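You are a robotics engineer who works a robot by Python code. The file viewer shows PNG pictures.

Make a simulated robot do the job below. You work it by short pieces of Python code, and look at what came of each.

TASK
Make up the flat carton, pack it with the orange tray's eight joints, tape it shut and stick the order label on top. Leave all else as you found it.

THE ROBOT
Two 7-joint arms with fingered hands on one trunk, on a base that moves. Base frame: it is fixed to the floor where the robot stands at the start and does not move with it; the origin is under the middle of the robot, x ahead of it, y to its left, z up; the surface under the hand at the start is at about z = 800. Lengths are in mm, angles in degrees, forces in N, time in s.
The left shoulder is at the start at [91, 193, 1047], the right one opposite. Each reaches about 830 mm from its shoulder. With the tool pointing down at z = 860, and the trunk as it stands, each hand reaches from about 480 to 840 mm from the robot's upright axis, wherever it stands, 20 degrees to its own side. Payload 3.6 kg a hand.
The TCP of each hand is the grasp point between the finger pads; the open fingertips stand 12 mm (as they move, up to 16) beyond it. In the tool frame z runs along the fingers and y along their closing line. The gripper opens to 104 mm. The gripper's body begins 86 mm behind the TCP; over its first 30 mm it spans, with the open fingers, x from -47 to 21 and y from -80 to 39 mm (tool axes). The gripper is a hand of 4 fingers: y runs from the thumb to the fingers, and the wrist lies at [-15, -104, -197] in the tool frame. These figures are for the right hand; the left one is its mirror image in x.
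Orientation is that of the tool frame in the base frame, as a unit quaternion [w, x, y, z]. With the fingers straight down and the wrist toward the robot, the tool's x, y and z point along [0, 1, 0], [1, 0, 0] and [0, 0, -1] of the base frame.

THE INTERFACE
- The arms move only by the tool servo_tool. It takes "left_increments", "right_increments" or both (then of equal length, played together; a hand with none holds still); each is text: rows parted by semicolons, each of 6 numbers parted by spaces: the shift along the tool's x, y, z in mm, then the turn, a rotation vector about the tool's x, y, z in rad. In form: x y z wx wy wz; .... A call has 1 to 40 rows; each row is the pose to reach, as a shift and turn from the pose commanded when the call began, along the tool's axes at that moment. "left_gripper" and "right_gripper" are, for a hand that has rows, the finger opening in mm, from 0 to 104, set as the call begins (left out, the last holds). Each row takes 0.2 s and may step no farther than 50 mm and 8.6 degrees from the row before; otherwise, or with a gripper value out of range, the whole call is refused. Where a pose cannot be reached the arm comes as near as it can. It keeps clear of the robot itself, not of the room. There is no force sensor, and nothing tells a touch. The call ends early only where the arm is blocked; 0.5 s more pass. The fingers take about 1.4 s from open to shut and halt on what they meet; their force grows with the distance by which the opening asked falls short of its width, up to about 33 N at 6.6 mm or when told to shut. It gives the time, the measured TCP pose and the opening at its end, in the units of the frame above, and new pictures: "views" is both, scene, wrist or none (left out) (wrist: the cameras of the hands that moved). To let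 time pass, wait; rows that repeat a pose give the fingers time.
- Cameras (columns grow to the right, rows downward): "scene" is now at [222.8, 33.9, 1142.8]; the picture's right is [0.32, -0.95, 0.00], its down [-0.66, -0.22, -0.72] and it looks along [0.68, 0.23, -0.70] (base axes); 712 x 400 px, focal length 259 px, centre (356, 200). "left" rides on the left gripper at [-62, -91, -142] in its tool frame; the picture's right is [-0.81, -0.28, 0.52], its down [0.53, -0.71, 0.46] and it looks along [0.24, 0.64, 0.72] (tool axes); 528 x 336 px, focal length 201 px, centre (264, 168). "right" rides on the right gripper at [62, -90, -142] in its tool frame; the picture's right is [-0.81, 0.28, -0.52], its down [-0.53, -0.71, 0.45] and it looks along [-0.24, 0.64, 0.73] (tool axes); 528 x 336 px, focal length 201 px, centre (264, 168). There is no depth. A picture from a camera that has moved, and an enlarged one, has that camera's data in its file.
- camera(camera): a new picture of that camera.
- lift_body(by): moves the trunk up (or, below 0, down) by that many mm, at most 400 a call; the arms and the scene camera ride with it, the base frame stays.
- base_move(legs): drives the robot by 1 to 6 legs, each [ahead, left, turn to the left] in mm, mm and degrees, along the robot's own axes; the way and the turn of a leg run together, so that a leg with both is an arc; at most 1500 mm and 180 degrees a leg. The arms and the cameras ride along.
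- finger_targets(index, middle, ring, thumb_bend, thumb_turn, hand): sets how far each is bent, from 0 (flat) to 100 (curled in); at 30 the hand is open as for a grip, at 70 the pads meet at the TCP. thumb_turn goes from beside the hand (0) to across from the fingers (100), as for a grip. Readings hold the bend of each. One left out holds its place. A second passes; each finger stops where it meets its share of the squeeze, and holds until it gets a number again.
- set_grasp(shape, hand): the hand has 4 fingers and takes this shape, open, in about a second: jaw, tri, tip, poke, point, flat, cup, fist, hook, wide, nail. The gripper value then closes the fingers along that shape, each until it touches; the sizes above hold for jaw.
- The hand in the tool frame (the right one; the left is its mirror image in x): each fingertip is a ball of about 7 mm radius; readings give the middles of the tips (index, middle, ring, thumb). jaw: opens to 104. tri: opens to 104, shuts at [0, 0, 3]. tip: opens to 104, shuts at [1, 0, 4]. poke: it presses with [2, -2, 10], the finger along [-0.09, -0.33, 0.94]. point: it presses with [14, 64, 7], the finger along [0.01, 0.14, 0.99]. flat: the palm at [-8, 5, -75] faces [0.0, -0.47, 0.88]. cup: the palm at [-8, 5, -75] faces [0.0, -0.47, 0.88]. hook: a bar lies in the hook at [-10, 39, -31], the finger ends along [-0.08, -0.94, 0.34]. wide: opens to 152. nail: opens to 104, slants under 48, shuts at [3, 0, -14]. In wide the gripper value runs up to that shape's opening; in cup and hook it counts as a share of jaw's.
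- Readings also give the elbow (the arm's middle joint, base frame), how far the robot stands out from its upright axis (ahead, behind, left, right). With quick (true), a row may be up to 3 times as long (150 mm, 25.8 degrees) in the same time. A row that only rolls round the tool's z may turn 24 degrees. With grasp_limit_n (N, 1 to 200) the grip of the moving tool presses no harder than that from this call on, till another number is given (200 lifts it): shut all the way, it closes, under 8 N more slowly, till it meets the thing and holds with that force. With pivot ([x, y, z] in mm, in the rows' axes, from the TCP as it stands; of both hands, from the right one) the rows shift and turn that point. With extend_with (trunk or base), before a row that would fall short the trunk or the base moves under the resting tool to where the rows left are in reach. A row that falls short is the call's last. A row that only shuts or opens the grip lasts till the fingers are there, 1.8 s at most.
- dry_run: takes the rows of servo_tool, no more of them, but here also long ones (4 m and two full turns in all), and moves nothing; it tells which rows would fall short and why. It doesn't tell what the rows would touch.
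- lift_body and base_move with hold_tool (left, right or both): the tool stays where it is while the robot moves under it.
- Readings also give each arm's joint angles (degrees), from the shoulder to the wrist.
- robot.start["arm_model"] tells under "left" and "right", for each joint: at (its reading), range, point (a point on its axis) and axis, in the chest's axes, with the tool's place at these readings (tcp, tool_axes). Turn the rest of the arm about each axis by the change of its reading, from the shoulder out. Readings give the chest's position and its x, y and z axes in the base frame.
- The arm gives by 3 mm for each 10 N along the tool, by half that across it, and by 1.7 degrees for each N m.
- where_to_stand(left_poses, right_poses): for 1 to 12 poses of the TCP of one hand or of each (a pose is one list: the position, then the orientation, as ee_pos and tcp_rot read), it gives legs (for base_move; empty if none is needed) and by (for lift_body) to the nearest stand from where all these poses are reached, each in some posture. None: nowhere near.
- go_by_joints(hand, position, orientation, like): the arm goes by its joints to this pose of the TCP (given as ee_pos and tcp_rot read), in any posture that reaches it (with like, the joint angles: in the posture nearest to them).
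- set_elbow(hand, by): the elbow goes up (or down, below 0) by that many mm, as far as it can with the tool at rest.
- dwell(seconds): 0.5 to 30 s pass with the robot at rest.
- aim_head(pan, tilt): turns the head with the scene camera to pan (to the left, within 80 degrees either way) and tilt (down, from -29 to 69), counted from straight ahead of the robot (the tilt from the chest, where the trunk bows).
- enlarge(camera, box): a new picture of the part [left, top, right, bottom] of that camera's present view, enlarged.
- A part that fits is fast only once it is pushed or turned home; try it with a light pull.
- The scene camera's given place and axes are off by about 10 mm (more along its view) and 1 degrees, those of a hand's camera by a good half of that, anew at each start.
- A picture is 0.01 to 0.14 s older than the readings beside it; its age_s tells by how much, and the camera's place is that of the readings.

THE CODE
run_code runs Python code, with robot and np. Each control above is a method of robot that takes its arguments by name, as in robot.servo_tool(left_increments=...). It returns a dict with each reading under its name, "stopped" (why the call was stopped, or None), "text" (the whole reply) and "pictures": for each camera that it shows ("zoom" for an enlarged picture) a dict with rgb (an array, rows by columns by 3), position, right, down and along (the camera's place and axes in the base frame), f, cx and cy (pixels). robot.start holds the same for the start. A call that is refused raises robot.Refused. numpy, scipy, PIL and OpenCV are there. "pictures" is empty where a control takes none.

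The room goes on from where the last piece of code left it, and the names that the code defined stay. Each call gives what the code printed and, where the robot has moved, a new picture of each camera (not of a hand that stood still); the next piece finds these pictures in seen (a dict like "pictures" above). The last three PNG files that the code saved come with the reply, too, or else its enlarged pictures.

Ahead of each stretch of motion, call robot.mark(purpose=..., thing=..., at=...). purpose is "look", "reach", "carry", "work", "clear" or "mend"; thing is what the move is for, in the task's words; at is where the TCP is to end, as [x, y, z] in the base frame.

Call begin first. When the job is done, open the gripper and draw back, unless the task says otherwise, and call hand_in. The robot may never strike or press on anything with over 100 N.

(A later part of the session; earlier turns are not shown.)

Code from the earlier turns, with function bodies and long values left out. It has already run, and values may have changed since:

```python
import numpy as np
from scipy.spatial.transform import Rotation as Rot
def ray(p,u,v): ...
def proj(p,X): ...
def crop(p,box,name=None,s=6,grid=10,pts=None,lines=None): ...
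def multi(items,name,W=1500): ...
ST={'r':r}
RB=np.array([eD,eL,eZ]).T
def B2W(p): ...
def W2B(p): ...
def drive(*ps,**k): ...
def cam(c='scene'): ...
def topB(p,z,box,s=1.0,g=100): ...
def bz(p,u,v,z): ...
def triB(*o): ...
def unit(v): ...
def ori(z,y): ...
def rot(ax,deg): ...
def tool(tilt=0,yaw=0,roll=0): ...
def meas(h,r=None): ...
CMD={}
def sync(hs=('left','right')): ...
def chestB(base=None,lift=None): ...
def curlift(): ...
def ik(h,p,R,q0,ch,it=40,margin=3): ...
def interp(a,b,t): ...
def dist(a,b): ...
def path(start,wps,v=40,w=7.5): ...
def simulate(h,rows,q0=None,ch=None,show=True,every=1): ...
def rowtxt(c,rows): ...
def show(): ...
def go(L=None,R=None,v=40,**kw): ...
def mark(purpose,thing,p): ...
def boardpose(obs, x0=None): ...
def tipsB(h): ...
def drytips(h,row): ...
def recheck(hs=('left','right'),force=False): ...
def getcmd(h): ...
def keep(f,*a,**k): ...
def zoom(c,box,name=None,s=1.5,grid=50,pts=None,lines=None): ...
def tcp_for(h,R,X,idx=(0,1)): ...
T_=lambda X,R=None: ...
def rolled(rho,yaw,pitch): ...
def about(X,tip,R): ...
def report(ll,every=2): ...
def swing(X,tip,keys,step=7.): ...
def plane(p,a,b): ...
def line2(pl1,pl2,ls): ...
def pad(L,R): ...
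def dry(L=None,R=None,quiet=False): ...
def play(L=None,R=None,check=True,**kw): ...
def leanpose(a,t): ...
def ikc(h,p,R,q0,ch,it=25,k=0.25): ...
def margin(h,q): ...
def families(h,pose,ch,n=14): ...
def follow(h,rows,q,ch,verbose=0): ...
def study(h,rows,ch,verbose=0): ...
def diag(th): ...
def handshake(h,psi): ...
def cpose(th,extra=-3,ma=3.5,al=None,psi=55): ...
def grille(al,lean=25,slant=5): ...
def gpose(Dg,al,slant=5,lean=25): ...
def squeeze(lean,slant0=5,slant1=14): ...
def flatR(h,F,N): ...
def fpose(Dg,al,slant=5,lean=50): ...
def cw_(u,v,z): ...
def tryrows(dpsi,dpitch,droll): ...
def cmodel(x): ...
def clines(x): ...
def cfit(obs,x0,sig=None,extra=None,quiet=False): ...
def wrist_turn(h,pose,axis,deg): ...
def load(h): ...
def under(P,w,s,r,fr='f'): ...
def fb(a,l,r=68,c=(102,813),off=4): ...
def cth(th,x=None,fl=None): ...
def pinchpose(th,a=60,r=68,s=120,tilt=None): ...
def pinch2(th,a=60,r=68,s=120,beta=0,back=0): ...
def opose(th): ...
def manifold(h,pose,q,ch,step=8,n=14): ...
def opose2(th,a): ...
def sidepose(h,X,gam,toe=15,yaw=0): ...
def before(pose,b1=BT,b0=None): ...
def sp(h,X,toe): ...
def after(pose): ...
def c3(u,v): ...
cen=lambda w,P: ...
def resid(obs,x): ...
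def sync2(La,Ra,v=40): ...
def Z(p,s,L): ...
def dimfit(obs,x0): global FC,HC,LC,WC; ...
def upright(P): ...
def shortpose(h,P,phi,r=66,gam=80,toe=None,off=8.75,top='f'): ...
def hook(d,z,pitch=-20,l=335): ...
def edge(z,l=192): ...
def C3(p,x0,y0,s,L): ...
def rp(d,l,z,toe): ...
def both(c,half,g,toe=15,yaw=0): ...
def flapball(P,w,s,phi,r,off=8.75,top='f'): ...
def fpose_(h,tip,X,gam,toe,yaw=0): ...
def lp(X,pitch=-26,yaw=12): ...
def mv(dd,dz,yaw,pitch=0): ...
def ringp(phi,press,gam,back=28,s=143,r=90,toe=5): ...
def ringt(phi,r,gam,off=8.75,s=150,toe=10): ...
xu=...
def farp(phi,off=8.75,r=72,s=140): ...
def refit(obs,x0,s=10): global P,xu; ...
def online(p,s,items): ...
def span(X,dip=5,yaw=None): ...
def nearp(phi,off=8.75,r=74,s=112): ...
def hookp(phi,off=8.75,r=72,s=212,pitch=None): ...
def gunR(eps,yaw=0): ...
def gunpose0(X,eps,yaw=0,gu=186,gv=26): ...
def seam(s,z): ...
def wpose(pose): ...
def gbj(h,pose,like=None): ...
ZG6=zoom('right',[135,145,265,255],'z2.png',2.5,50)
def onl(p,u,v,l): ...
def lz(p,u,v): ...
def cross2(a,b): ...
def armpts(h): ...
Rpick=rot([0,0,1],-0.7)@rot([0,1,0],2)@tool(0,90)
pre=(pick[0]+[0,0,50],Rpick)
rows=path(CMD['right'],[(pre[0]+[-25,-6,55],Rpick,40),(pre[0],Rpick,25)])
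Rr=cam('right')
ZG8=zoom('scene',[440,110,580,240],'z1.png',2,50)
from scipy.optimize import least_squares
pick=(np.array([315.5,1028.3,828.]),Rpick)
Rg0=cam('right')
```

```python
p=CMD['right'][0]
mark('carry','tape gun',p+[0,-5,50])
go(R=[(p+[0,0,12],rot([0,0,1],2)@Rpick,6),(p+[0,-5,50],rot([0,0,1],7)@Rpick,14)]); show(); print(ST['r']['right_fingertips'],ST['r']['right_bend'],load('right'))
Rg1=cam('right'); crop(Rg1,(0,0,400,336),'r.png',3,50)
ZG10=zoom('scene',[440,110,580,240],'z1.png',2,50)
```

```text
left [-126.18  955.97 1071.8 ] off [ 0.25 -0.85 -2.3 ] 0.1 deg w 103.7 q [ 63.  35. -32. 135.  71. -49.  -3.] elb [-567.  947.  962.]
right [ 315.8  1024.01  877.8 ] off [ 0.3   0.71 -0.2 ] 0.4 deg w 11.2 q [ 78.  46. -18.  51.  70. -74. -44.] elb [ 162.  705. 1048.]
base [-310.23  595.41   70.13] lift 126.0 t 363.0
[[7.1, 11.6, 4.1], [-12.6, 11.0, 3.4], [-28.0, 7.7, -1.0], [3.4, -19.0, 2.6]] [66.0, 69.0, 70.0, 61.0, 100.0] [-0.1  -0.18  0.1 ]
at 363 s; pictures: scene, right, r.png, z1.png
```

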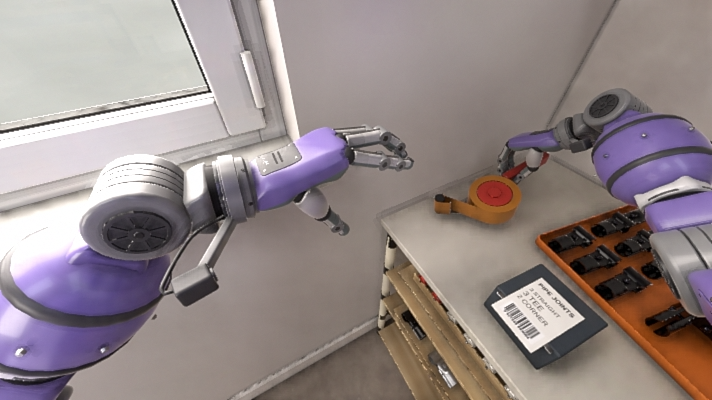

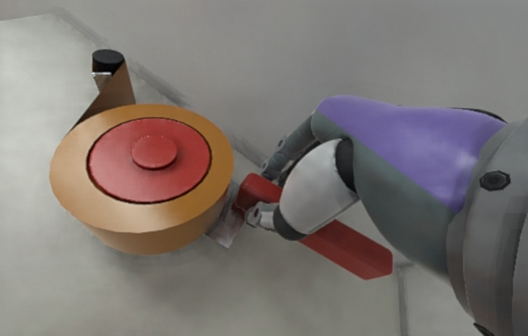

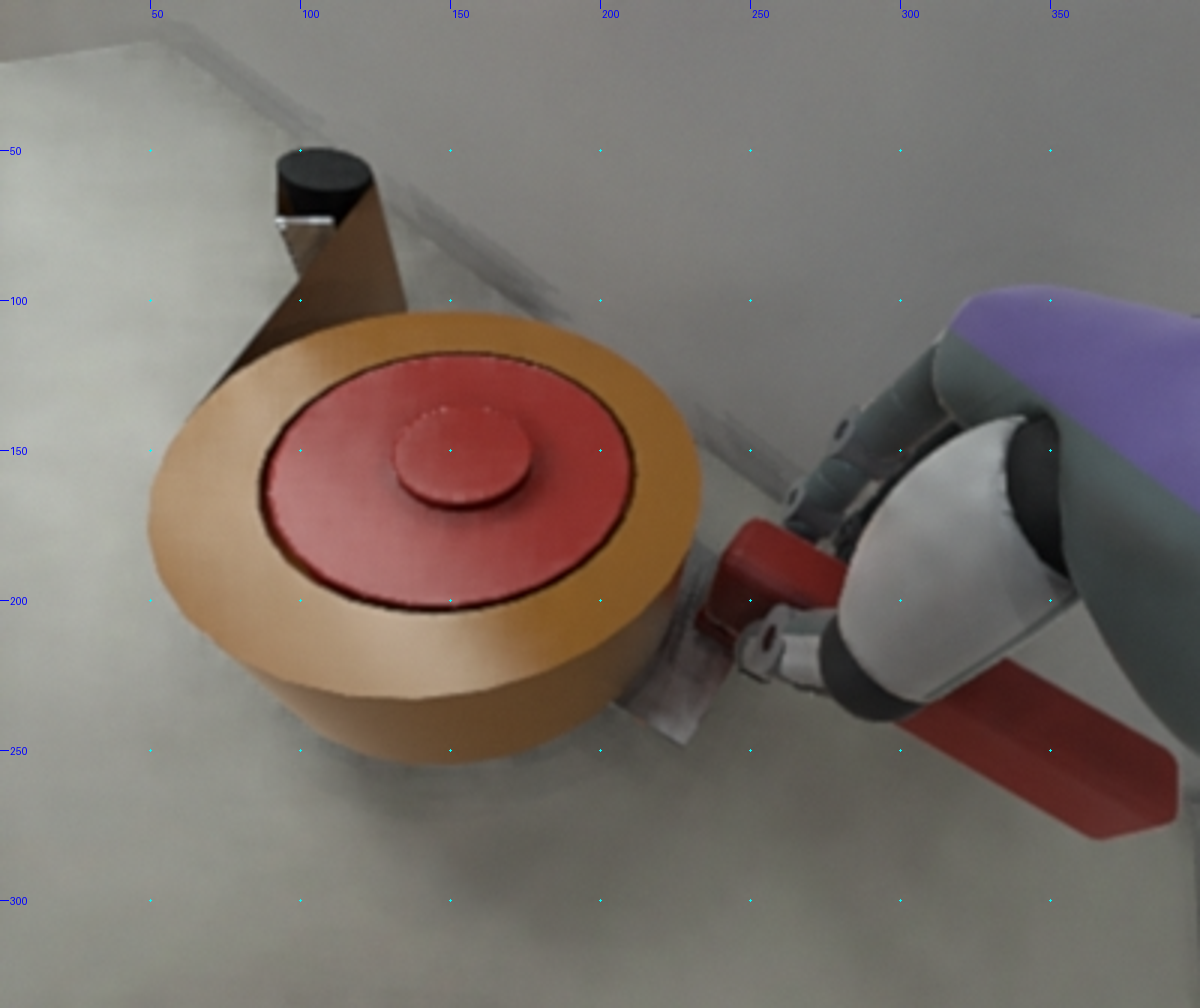

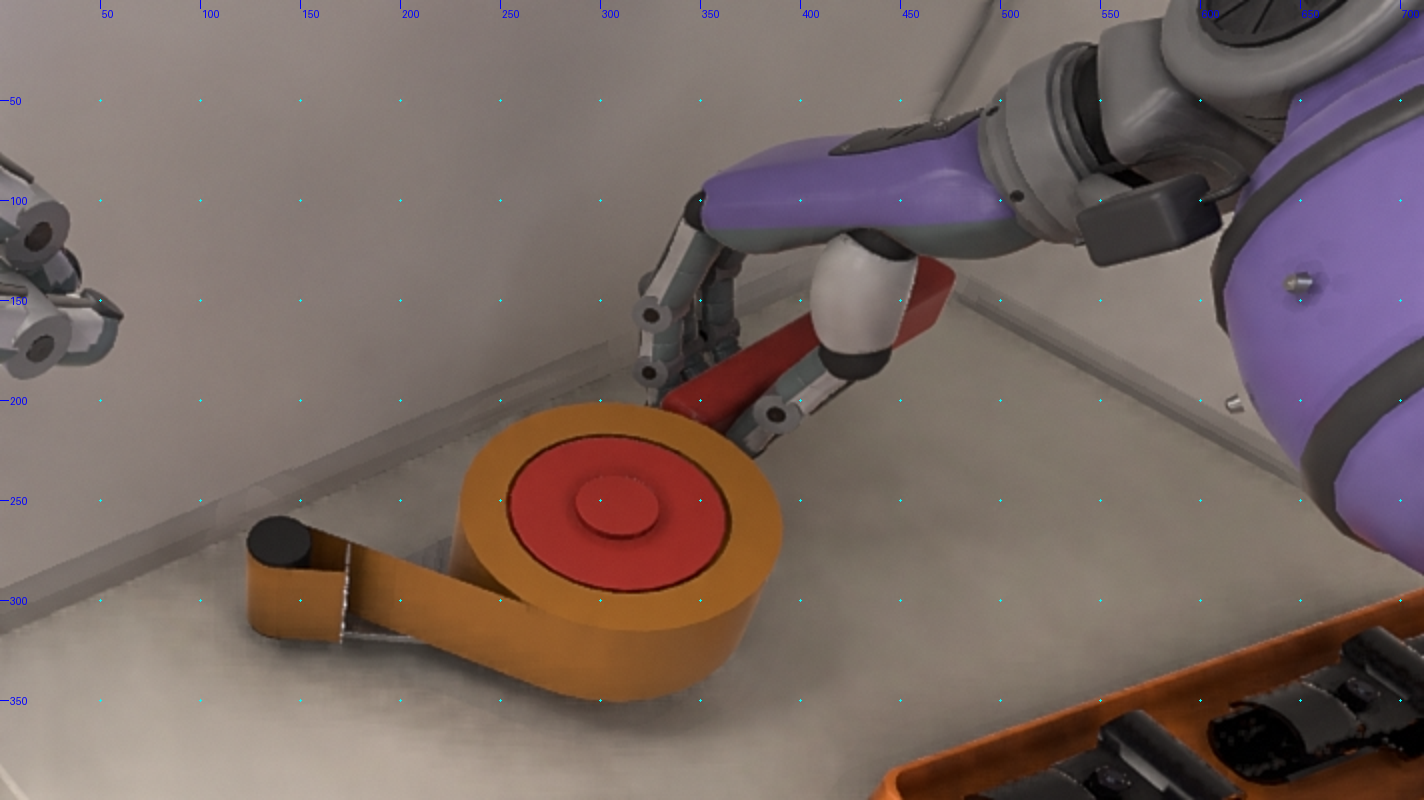

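```python
# gun frame: X=-u, Y=-v, Z=-w, origin in the roller's middle
def g(u,v,w): return np.array([-u,-v,-w],float)
GP=dict(roller=g(0,0,26),rollerB=g(0,0,-25),cap=g(105,61.5,30),core=g(105,61.5,25),bladeT=g(11,25.5,25.5),rootT=g(20.5,16.5,26),bladeB=g(11,25.5,-25.5),plate=g(177,83,-25),
        hsTL=g(166,27.5,13),heTL=g(291,27.5,14),heTR=g(292,44,15),heBR=g(292,46,-13))
def circ(c,r,n=40): return [c+r*np.array([np.cos(a),np.sin(a),0]) for a in np.linspace(0,2*np.pi,n)]
def glines(G):
    Ls=[circ(GP['core'],37.5),circ(GP['core'],54),circ(g(105,61.5,-24),54),circ(GP['roller'],12),circ(GP['rollerB'],12),[GP['rootT'],GP['bladeT'],GP['bladeB']],circ(GP['cap'],14)]
    for w in (-16,16): Ls.append([g(165,26.5,w),g(292,26.5,w),g(292,48,w),g(165,48,w),g(165,26.5,w)])
    return [[B2W(G[0]+G[1]@p) for p in L] for L in Ls]
def gfit(obs,G0,ring=(),prior=0.02):
    "obs: (pic,key,u,v); ring: (pic,u,v) on the dark ring round the core"
    def mk(x): return G0[0]+x[:3],Rot.from_rotvec(np.radians(x[3:])).as_matrix()@G0[1]
    def f(x):
        G=mk(x); o=[]
        for p,k,u,v in obs:
            X=B2W(G[0]+G[1]@GP[k]); o+=list((proj(p,X)-[u,v])*np.linalg.norm(X-p['position'])/p['f'])
        for p,u,v in ring:
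            oo,d=ray(p,u,v); oo=G[1].T@(W2B(oo)-G[0]); d=G[1].T@RB.T@d; X=oo+d*(GP['core'][2]-oo[2])/d[2]; o.append(np.linalg.norm(X-GP['core'])-37.5)
        return np.r_[o,prior*x]
    s=least_squares(f,np.zeros(6),loss='soft_l1',f_scale=2); print('resid',s.fun[:-6].round(0)); return mk(s.x)
def inhand(G,h='right'):
    p,R=meas(h); return R.T@(G[0]-p),R.T@G[1]
def ginfo(G):
    H=inhand(G); print('roller',G[0].round(1),'u',(-G[1][:,0]).round(2),'w',(-G[1][:,2]).round(2),'| in hand',H[0].round(1),np.degrees(Rot.from_matrix(H[1]).as_rotvec()).round(1)); return H
G0=(np.array([132.5,1066.5,828.]),rot([0,0,1],-0.7)@tool(0,90))
Gf=gfit(Z(Rr,2.5,[('roller',207,173),('bladeT',176,231),('rootT',229,233),('cap',391,464),('hsTL',592,487),('heTL',830,622),('heBR',783,665),('plate',533,641)]),G0); ginfo(Gf); GUN_HOME=Gf
G1=gfit(Z(Rg1,3,[('roller',324,170),('bladeT',277,221),('rootT',333,221),('cap',463,454),('hsTL',752,520),('heTL',1176,762),('heBR',1098,838),('plate',684,744)])+Z(ZG10,2,[('roller',279,541),('cap',617,505),('bladeB',343,641)]),G0,[(Rg1,u/3,v/3) for u,v in ((261,490),(450,351),(635,470),(440,610))]); H1=ginfo(G1)
multi([(Rr,(0,0,400,336),1.8,0,None,glines(Gf)),(Rg1,(0,0,400,336),1.8,0,None,glines(G1))],'a.png')
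```

```text
resid [ 0. -2.  0.  1.  1.  0.  0.  2. -1.  0.  0. -1.  1. -1. -3.  1.]
roller [ 132.9 1069.   831.6] u [ 1.   -0.01  0.01] w [-0.01 -0.09  1.  ] | in hand [175.2  65.5  51.2] [-5.6 -2.6  7. ]
resid [-0. -0. -1. -0. -0.  0.  0.  0.  1.  1. -0. -3.  2.  1. -5.  6. -1. -1. -1. -1. -4. -0.  0.  1. -1. -2.]
roller [ 137.2 1063.   832.3] u [ 0.97 -0.03  0.25] w [-0.25 -0.04  0.97] | in hand [171.6  59.   50.5] [ -2.2 -16.6   7.7]
at 363 s; pictures: a.png
```

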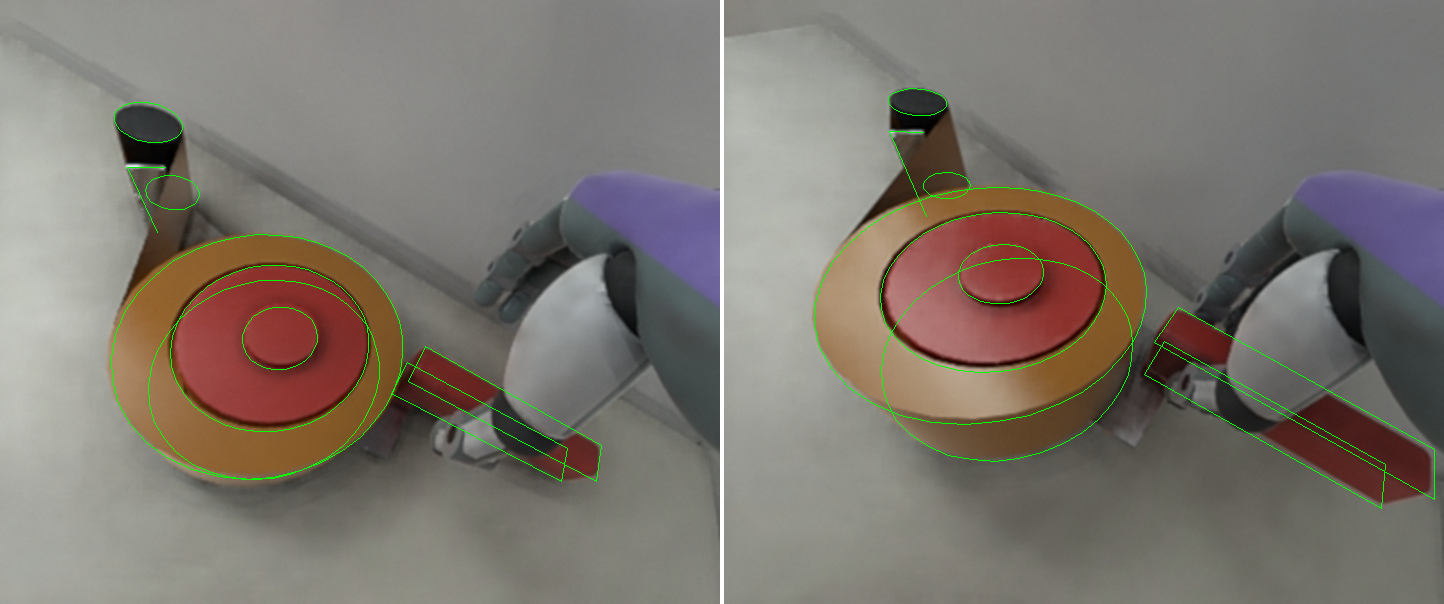

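```python
p0,R0=CMD['right']; rows=[]
for t in np.linspace(0,1,9)[1:]:
    be=np.radians(14.5+45.5*t); al=62*t
    z=801+187*np.sin(be)+25*np.cos(be)+12*np.sin(be)*t+5
    rows.append((np.array([315.5-45*t**1.5,1023.3-8*t,z]),rot([0,1,0],-al)@R0))
Rhang=rot([0,1,0],-90)@R0
rows+=path(rows[-1],[(np.array([268,1005,1130.]),Rhang,35),(np.array([272,955,1315.]),Rhang,40)])
o=simulate('right',rows,every=3)
mark('carry','tape gun',rows[-1][0])
play(None,rows); show(); print(ST['r']['right_fingertips'],ST['r']['right_bend'],load('right'))
Rg2=cam('right'); crop(Rg2,(0,0,440,336),'r.png',3,50)
```

```text
0 [ 314. 1022.  895.] err 0 0 q [ 74.  49. -19.  64.  65. -72. -37.] elb [ 167.  681. 1039.] wr [ 320.  921. 1094.]
3 [ 300. 1019.  943.] err 0 0 q [ 68.  55. -24.  91.  46. -71. -21.] elb [ 176.  646. 1042.] wr [ 227.  918. 1128.]
6 [ 279. 1016.  981.] err 0 0 q [ 67.  57. -31. 107.  21. -76. -13.] elb [ 176.  640. 1040.] wr [ 138.  915. 1123.]
9 [ 269. 1010. 1060.] err 0 0 q [ 72.  57. -37. 116.   3. -84. -18.] elb [ 179.  650. 1050.] wr [  86.  909. 1140.]
12 [ 269.  995. 1167.] err 0 0 q [ 81.  59. -38. 121.   0. -88. -30.] elb [ 188.  657. 1080.] wr [  72.  894. 1200.]
15 [ 271.  965. 1278.] err 0 0 q [ 97.  58. -32. 120.  13. -96. -43.] elb [ 194.  676. 1125.] wr [  75.  864. 1311.]
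16 [ 272.  955. 1315.] err 0 0 q [103.  57. -32. 118.  15. -98. -47.] elb [ 193.  687. 1143.] wr [  75.  854. 1348.]
left [-126.15  955.88 1071.6 ] off [ 0.29 -0.94 -2.5 ] 0.1 deg w 103.7 q [ 63.  35. -32. 135.  71. -48.  -3.] elb [-565.  947.  963.]
right [ 270.17  954.44 1315.2 ] off [-1.83 -0.56  0.2 ] 0.3 deg w 11.5 q [102.  56. -31. 118.  15. -99. -48.] elb [ 191.  692. 1142.]
base [-310.23  595.41   70.13] lift 126.0 t 366.9
[[6.0, 11.6, 4.1], [-10.2, 11.1, 2.9], [-28.1, 9.5, 0.3], [1.1, -18.4, 3.6]] [66.0, 68.0, 68.0, 61.0, 100.0] [-0.11  0.14  0.  ]
at 367 s; pictures: scene, right, r.png
```

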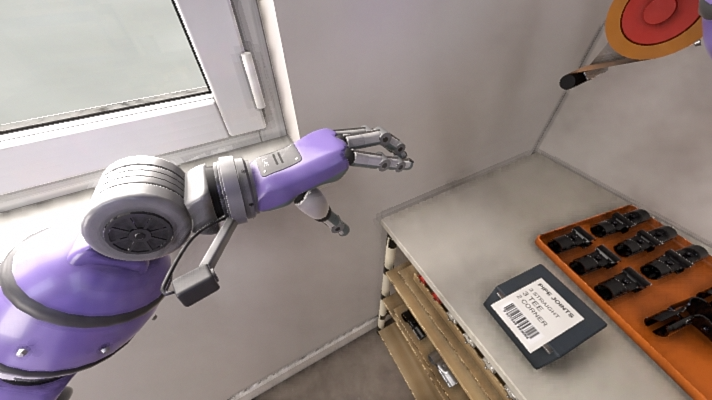

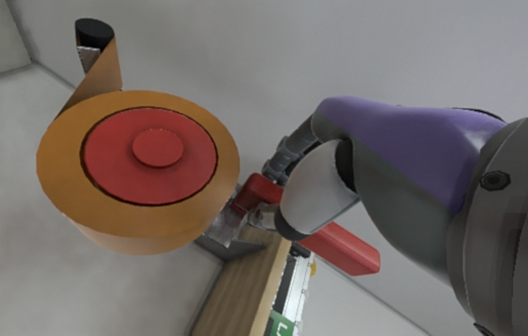

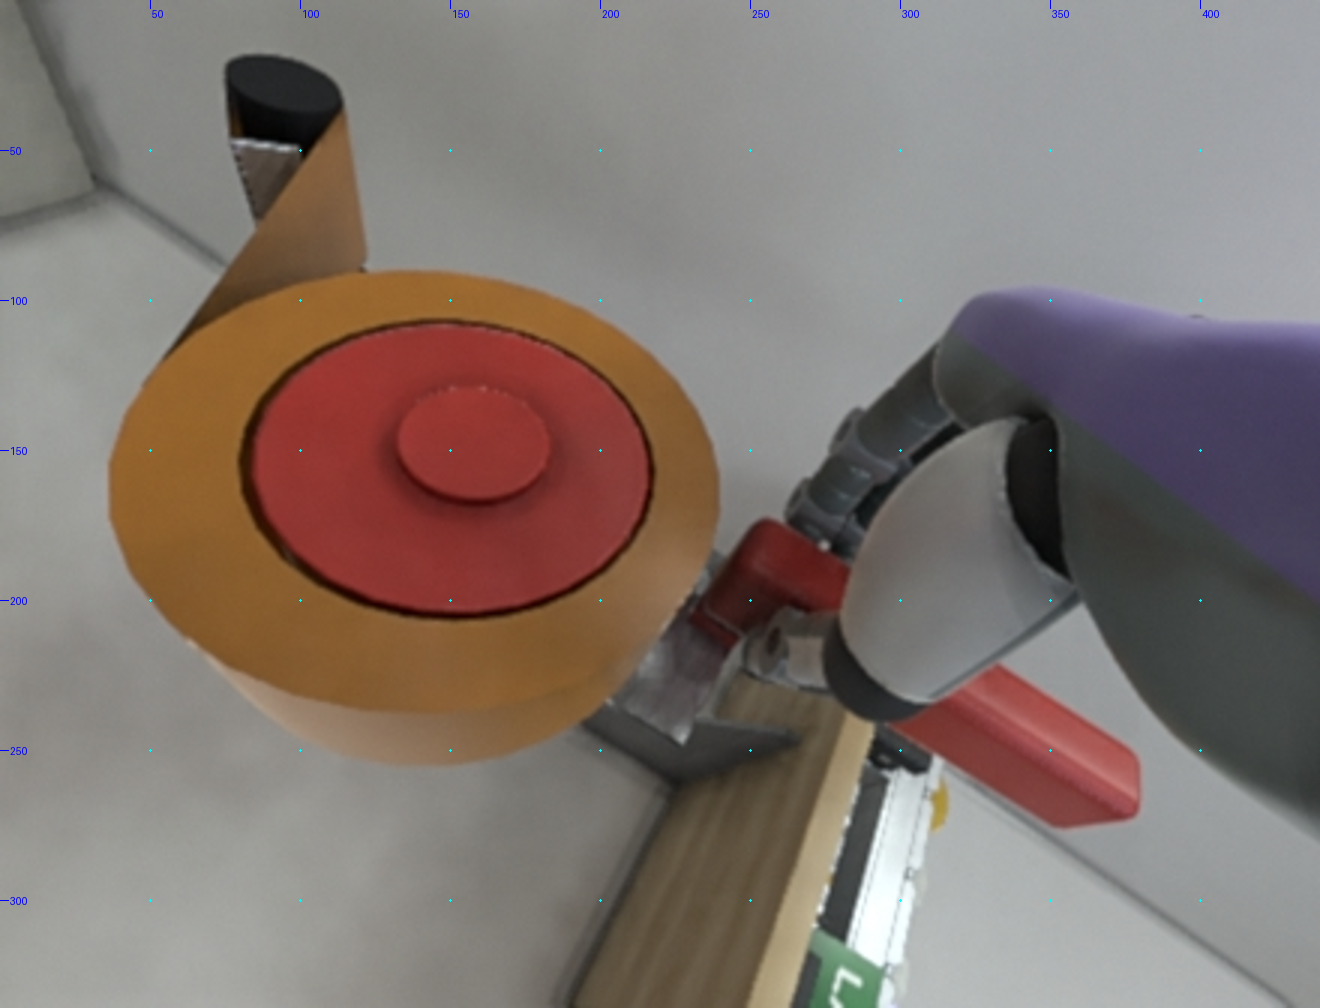

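```python
G2=gfit(Z(Rg2,3,[('roller',284,85),('bladeT',232,141),('rootT',299,147),('cap',474,442),('hsTL',763,520),('heTL',1136,752),('heBR',1057,827),('plate',683,743)]),(CMD['right'][0]+CMD['right'][1]@H1[0],CMD['right'][1]),[(Rg2,u/3,v/3) for u,v in ((241,460),(445,320),(655,470),(450,618))]); H2=ginfo(G2)
BT=np.array([-385,350,0.])
mark('carry','tape gun',after(CMD['right'])[0])
keep(drive,BT); show(); print(ST['r']['right_fingertips'])
```

```text
resid [ 1. -1. -0. -0.  1.  1. -0. -0.  0. -0. -0. -1.  1. -1. -6.  3.  1.  0.  1. -1.]
roller [ 287.9  988.7 1128.7] u [-0.11  0.01  0.99] w [-0.99 -0.06 -0.11] | in hand [180.6  55.1  24.8] [-3.3 -8.6  5.8]
legs [[-215.4, -168.2, -70.13]] -> base [-377.53  350.75    1.2 ]
left [  22.85  307.31 1073.3 ] off [ 0.1  -0.42 -0.8 ] 0.2 deg w 103.7 q [ 63.  35. -32. 135.  71. -48.  -3.] elb [-143.  714.  963.]
right [ 164.41  -61.97 1314.6 ] off [ 0.51  0.04 -0.66] 0.1 deg w 11.5 q [102.  56. -31. 118.  15. -99. -48.] elb [-111.  -84. 1139.]
base [-377.53  350.75    1.2 ] lift 127.0 t 370.4
[[6.0, 11.6, 4.1], [-10.2, 11.1, 2.9], [-26.8, 8.8, 1.8], [1.0, -18.8, 2.8]]
at 370 s; pictures: scene, right, left
```

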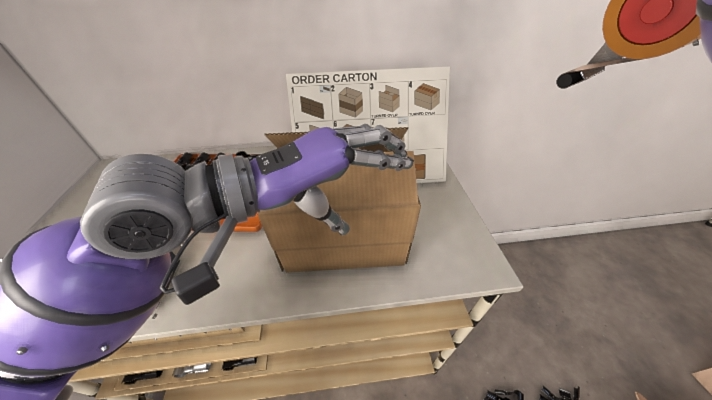

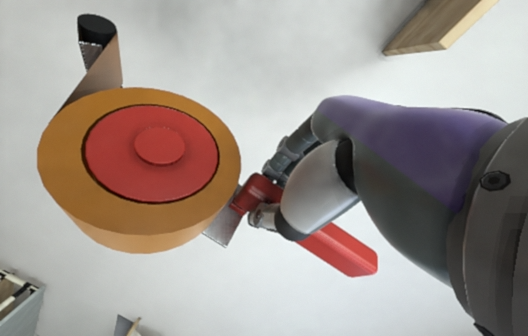

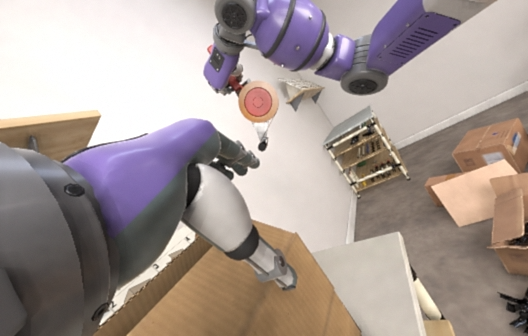

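```python
ZC1=zoom('scene',[250,110,460,285],'z1.png',2,50,lines=clines(xu))
ZC1l=zoom('left',[130,200,430,336],'z2.png',2.5,50,lines=clines(xu))
print(xu.round(1))
```

```text
[108.  476.3 991.7   6.1  89.6  -5.4  92.3  89.8  87.4  -1.7  92.8   1.7  -3.1  -6.2  -2.6]
at 370 s; pictures: z1.png, z2.png
```

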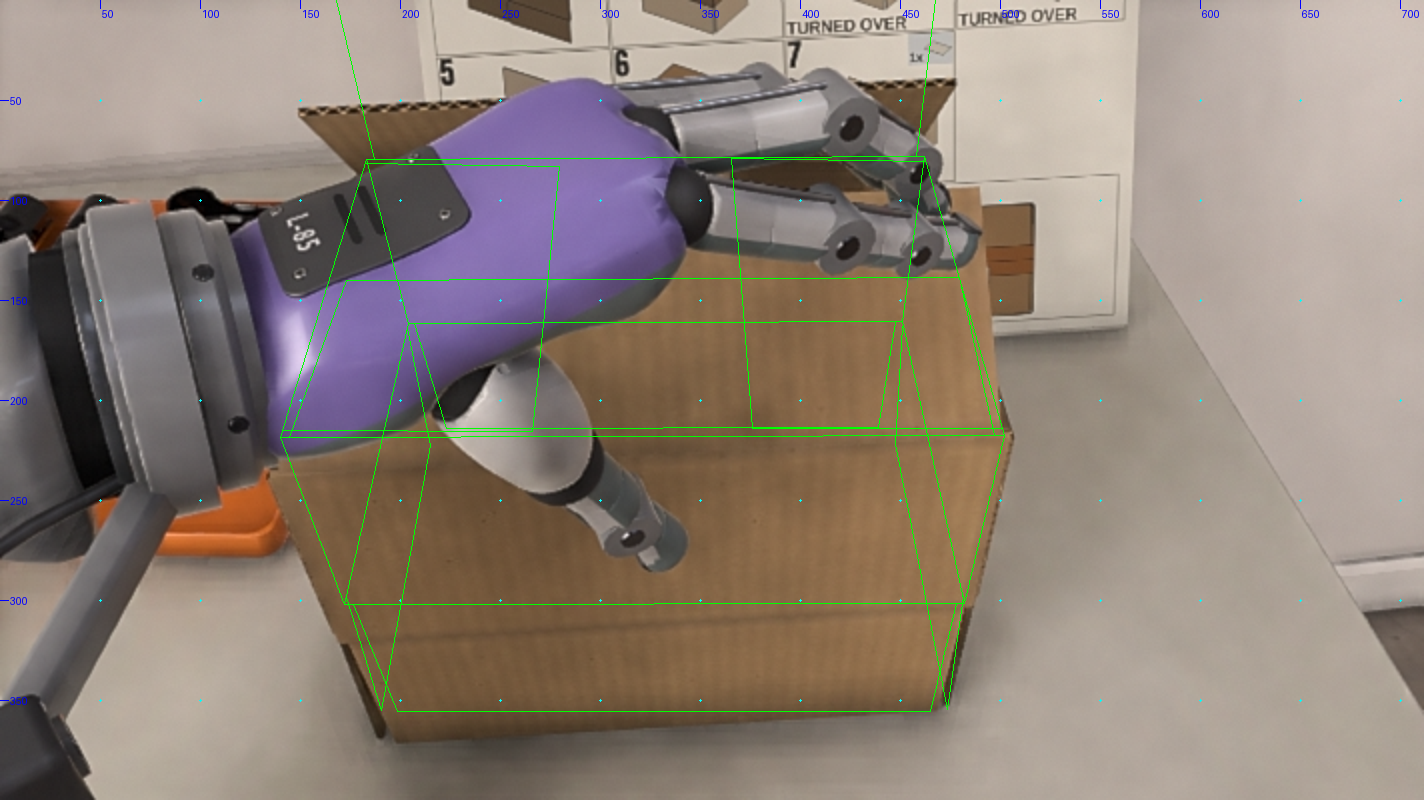

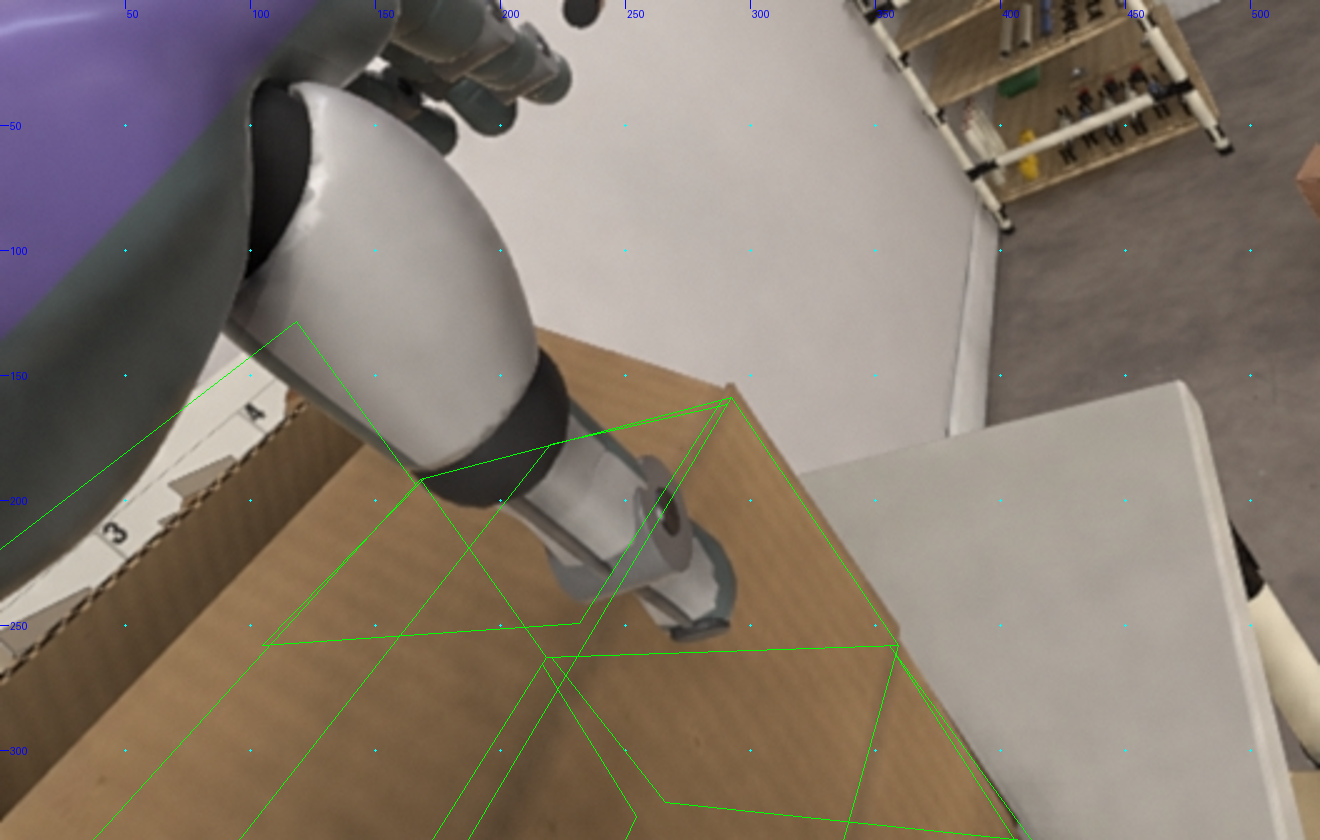

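```python
print('bench corner',bz(ZC1l,472,153,801),'edge',bz(ZC1,566,120,801),bz(ZC1,700,335,801),bz(ZC1l,330,188,801))
obs=Z(ZC1,2,[('Df',1013,435),('Af',270,472),('Dr',973,607),('Ar',338,643),('ADrA',396,742),('ADrD',937,712),('ADfD',979,187),('CBfB',299,110),('CBfC',956,80)])+Z(ZC1l,2.5,[('Df',732,384),('Dr',899,631)])
x0=xu.copy(); x0[7]=40; x0[9]=40; yw=refit(obs,x0); print(yw)
def gunG(X,beta,yaw):
    "gun lying with its handle along yaw, raised by beta"
    return np.array(X,float),rot([0,0,1],yaw)@rot([0,1,0],-beta)@tool(0,90)
def handfor(G,H): R=G[1]@H[1].T; return G[0]-R@H[0],R
Hs=Rot.from_rotvec(np.radians([-2.5,0,6])).as_matrix()
Rh=gunG([0,0,0],50,-64)[1]@Hs.T
hover=(np.array([90,60,1030.]),Rh)
Rrows=path(CMD['right'],[(np.array([135,-20,1200.]),CMD['right'][1],40),hover],w=6)
Lrows=path(CMD['left'],[(np.array([35,385,1135.]),tool(25,-45)),(np.array([160,440,1135.]),tool(-5,-10))])
o=simulate('right',Rrows,every=4); o=simulate('left',Lrows,every=4); print(len(Rrows),len(Lrows))
print(dry(Lrows,Rrows))
```

```text
bench corner [  2.42  -3.31 801.  ] edge [416.85  -4.48 801.  ] [ 69.65  -4.9  801.  ] [210.91  -5.44 801.  ]
pos [ 89.82 476.83 992.73] rot [ 2.97 90.26 -2.96] theta 89.8 front [51. 87. 39. 93.] rear [ 3. -3. -6. -2.] res mm 1.6
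[]
{'Af': array([ 90., 477., 993.]), 'Bf': array([269., 464., 992.]), 'Cf': array([252., 205., 992.]), 'Df': array([ 73., 217., 993.])}
-3.96849779072208
0 [ 157.  -52. 1286.] err 0 0 q [  97.   58.  -31.  123.   14. -100.  -44.] elb [-121.  -90. 1128.] wr [  -9.   95. 1320.]
4 [ 129.   -9. 1176.] err 0 0 q [  82.   59.  -33.  137.    8. -106.  -29.] elb [-143.  -94. 1084.] wr [ -36.  134. 1228.]
8 [ 103.   37. 1079.] err 1 0 q [  73.   56.  -31.  141.   20. -111.  -11.] elb [-147.  -85. 1055.] wr [ -50.  145. 1200.]
10 [  90.   60. 1030.] err 4 1 q [  67.   54.  -27.  141.   25. -109.   -5.] elb [-157.  -80. 1032.] wr [ -48.  143. 1181.]
0 [  25.  323. 1086.] err 0 0 q [ 67.  36. -31. 138.  66. -55.   8.] elb [-132.  721.  979.] wr [ -44.  520. 1168.]
4 [  35.  385. 1135.] err 1 0 q [ 89.  36. -30. 141.  64. -87.  36.] elb [ -75.  725. 1065.] wr [ -78.  522. 1271.]
8 [ 106.  416. 1135.] err 0 0 q [ 102.   31.  -39.  121.   62. -103.   44.] elb [ -41.  696. 1114.] wr [  -2.  492. 1316.]
11 [ 160.  440. 1135.] err 0 0 q [ 111.   25.  -46.  100.   60. -112.   45.] elb [ -21.  665. 1150.] wr [  77.  470. 1341.]
11 12
every row is in reach
True
at 370 s; pictures: scene
```

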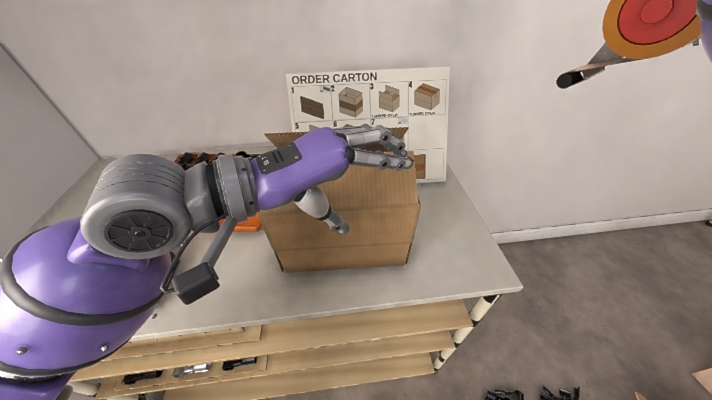

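```python
hover=(np.array([128,42,1022.]),Rh)
Rrows=path(CMD['right'],[(np.array([160,-25,1200.]),CMD['right'][1],40),hover],w=6)
Lrows=path(CMD['left'],[(np.array([40,388,1135.]),tool(28,-48)),(np.array([160,440,1125.]),tool(8,-15))])
mark('carry','tape gun',hover[0])
play(Lrows,Rrows); show(); print(ST['r']['right_fingertips'],load('right'))
Hn=H2
def gpred(H=None):
    H=H or Hn; p,R=meas('right'); return p+R@H[0],R@H[1]
Rg3=cam('right'); crop(Rg3,(0,0,440,336),'r.png',3,50,lines=glines(gpred()))
```

```text
left [ 159.66  441.27 1126.6 ] off [-0.34  1.27  1.6 ] 0.1 deg w 103.7 q [ 102.   31.  -42.  113.   53. -102.   43.] elb [ -41.  693. 1116.]
right [ 128.18   40.73 1022.9 ] off [ 0.18 -1.27  0.9 ] 0.1 deg w 11.4 q [  63.   52.  -24.  134.   22. -102.  -11.] elb [-161.  -75. 1022.]
base [-377.78  350.56    1.17] lift 127.0 t 373.7
[[7.3, 11.6, 3.4], [-11.8, 10.1, 3.3], [-27.3, 8.2, 1.1], [1.2, -18.4, 3.1]] [-0.05  0.02 -0.03]
at 374 s; pictures: scene, right, left, r.png
```

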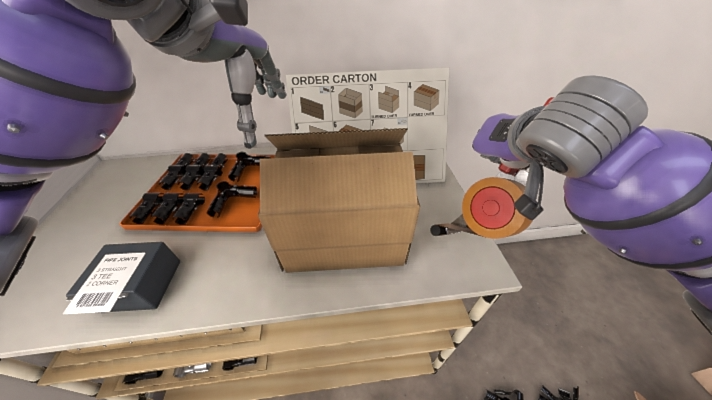

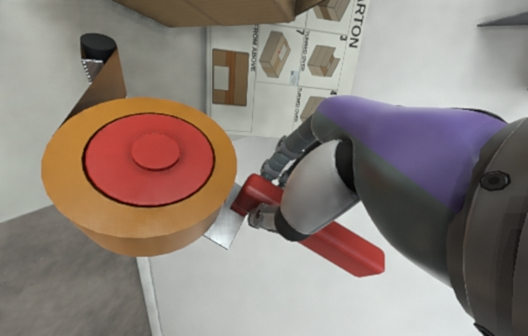

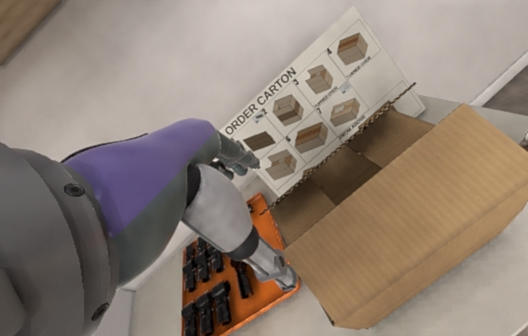

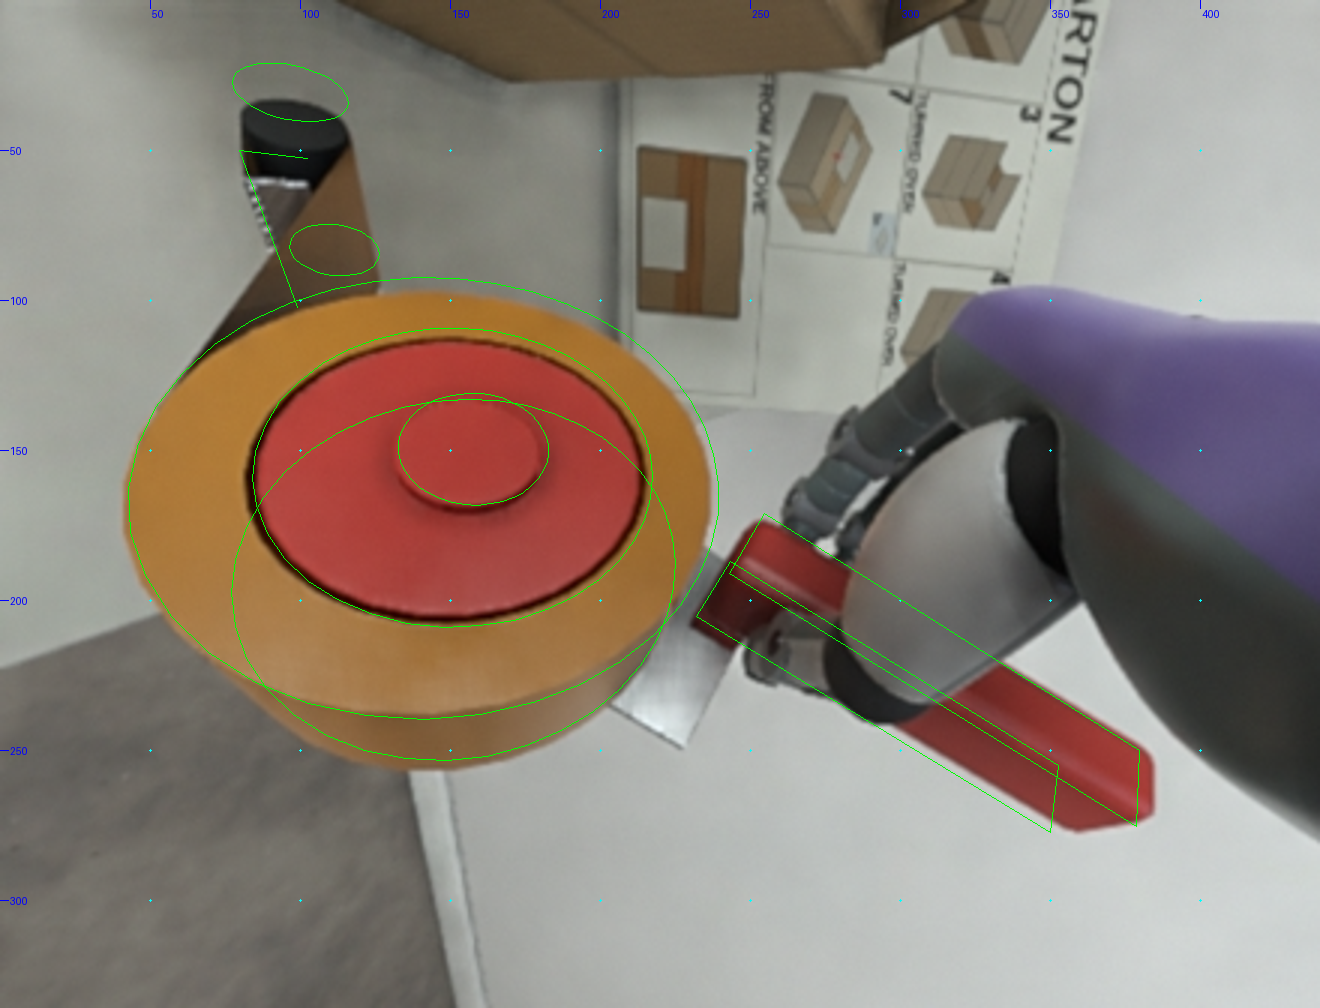

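```python
G3=gfit(Z(Rg3,3,[('roller',293,124),('bladeT',247,181),('rootT',308,184),('cap',468,455),('hsTL',762,521),('heTL',1151,756),('heBR',1075,830),('plate',683,748)]),gpred(),[(Rg3,u/3,v/3) for u,v in ((247,480),(445,338),(646,480),(450,620))]); H3=ginfo(G3); Hn=H3
rv=np.degrees(Rot.from_matrix(H3[1]).as_rotvec()); grip=-H3[1].T@H3[0]; print('TCP in the gun frame',grip)
be0=np.degrees(np.arcsin(-G3[1][2,0])); rows=[]
for t in np.linspace(0,1,13)[1:]:
    be=be0*(1-t); b_=np.radians(be); zlow=801+12*np.sin(b_)+27*np.cos(b_)
    z=zlow+(G3[0][2]-(801+12*np.sin(np.radians(be0))+27*np.cos(np.radians(be0))))*max(0,1-t/0.35)
    X=np.r_[G3[0][:2]+(np.array([118,168.])-G3[0][:2])*min(1,t/0.5),z]
    Ht=Rot.from_rotvec(np.radians([rv[0],rv[1]*(1-0.5*max(0,(t-0.4)/0.6)),rv[2]])).as_matrix()
    rows.append(handfor(gunG(X,be,-64-9*t),(-Ht@grip,Ht)))
o=simulate('right',rows,every=3); print([round(dist(a,b)[0]) for a,b in zip([CMD['right']]+rows,rows)],[round(dist(a,b)[1],1) for a,b in zip([CMD['right']]+rows,rows)])
Gl=gunG([118,168,828],0,-73); print({k:(Gl[0]+Gl[1]@GP[k]).round(0) for k in ('core','plate','hsTL','heTL')},(Gl[0]+Gl[1]@g(123,48,0)).round(0))
mark('carry','tape gun',rows[-1][0])
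play(None,rows); show(); print(ST['r']['right_fingertips'],load('right'))
ZG11=zoom('scene',[400,180,600,320],'z1.png',2,50,lines=glines(Gl))
```

```text
resid [ 1. -1. -0. -0.  1. -0. -0. -0. -1.  0.  0. -2.  1. -1. -5.  3.  1.  1.  1. -2.]
roller [120.  137.8 859.2] u [ 0.2  -0.42  0.88] w [-0.43  0.77  0.47] | in hand [179.   55.9  33.3] [ -4.4 -12.1   6.1]
TCP in the gun frame [-187.22  -35.08    2.08]
0 [ 132.   34. 1008.] err 0 0 q [  63.   51.  -22.  130.   25. -102.   -9.] elb [-160.  -72. 1017.] wr [   1.  113. 1171.]
3 [142.  14. 953.] err 0 0 q [ 54.  51. -12. 119.  37. -92.  -9.] elb [-184.  -77. 1004.] wr [  33.   54. 1144.]
6 [145.  -3. 910.] err 0 0 q [ 49.  50.  -6. 109.  48. -86. -12.] elb [-198.  -76.  994.] wr [  54.   -3. 1115.]
9 [143. -18. 861.] err 0 0 q [ 45.  48.  -0.  97.  57. -80. -17.] elb [-209.  -70.  980.] wr [  67.  -60. 1068.]
11 [139. -21. 826.] err 0 0 q [ 44.  46.   2.  88.  64. -78. -22.] elb [-211.  -62.  970.] wr [  71.  -91. 1027.]
[17, 19, 20, 21, 15, 14, 17, 17, 17, 17, 18, 18] [np.float64(6.0), np.float64(5.2), np.float64(5.2), np.float64(5.2), np.float64(5.1), np.float64(4.4), np.float64(4.4), np.float64(4.4), np.float64(4.4), np.float64(4.4), np.float64(4.4), np.float64(4.4)]
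{'core': array([ 90.,  50., 853.]), 'plate': array([ 90., -26., 803.]), 'hsTL': array([140.,   1., 841.]), 'heTL': array([ 177., -118.,  842.])} [108.  36. 828.]
left [ 159.34  441.58 1126.7 ] off [-0.66  1.58  1.7 ] 0.2 deg w 103.7 q [ 103.   31.  -42.  113.   53. -102.   43.] elb [ -38.  693. 1118.]
right [141.96 -21.16 827.6 ] off [2.77 0.13 1.68] 0.2 deg w 11.6 q [ 45.  47.   0.  88.  64. -77. -21.] elb [-212.  -65.  976.]
base [-377.78  350.56    1.18] lift 127.0 t 376.6
[[5.9, 9.4, 2.8], [-11.8, 10.1, 3.3], [-28.9, 9.8, 0.7], [-2.2, -20.0, 2.9]] [ 0.07 -0.07 -0.09]
at 377 s; pictures: scene, right, z1.png
```

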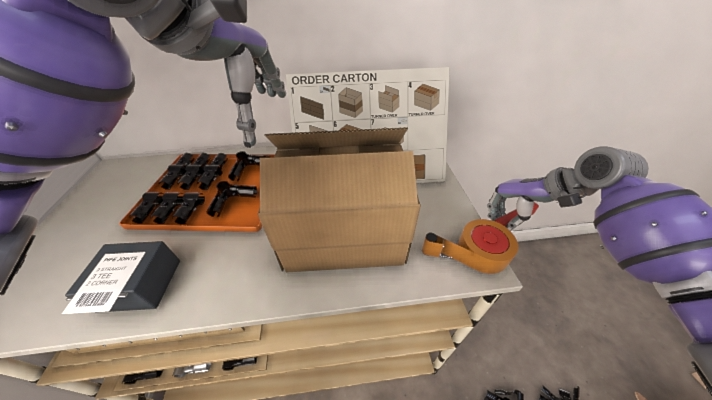

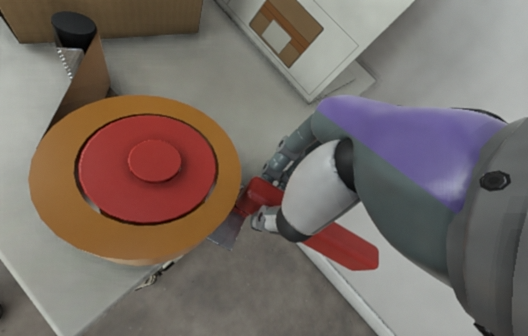

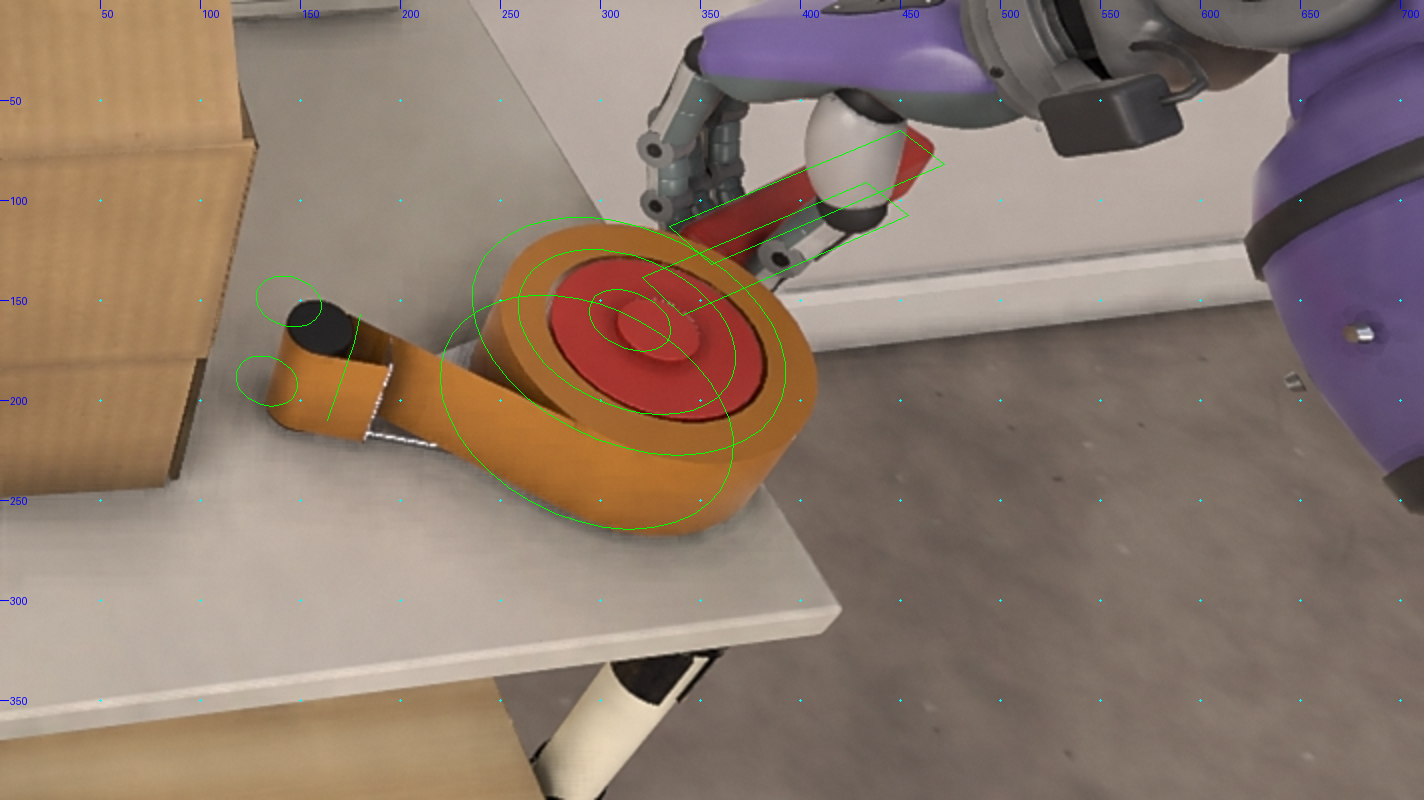

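```python
Rg4=cam('right'); crop(Rg4,(0,0,440,336),'r.png',3,50,lines=glines(Gl))
print([bz(ZG11,u/2,v/2,801).round(0) for u,v in ((841,607),(762,485),(607,220),(470,0))])
print([bz(Rg4,u,v,801).round(0) for u,v in ((60,334),(150,279),(300,140),(374,88))])
print('scene: roller',bz(ZG11,320/2,327/2,854),'cap',bz(ZG11,657/2,328/2,858))
```

```text
[array([ -1.,  -3., 801.]), array([ 49.,  -2., 801.]), array([181.,  -5., 801.]), array([332.,  -5., 801.])]
[array([  1.,   4., 801.]), array([ 47.,  -6., 801.]), array([258.,   2., 801.]), array([559., -13., 801.])]
scene: roller [104.83 160.35 854.  ] cap [ 85.03  41.64 858.  ]
at 377 s; pictures: r.png
```

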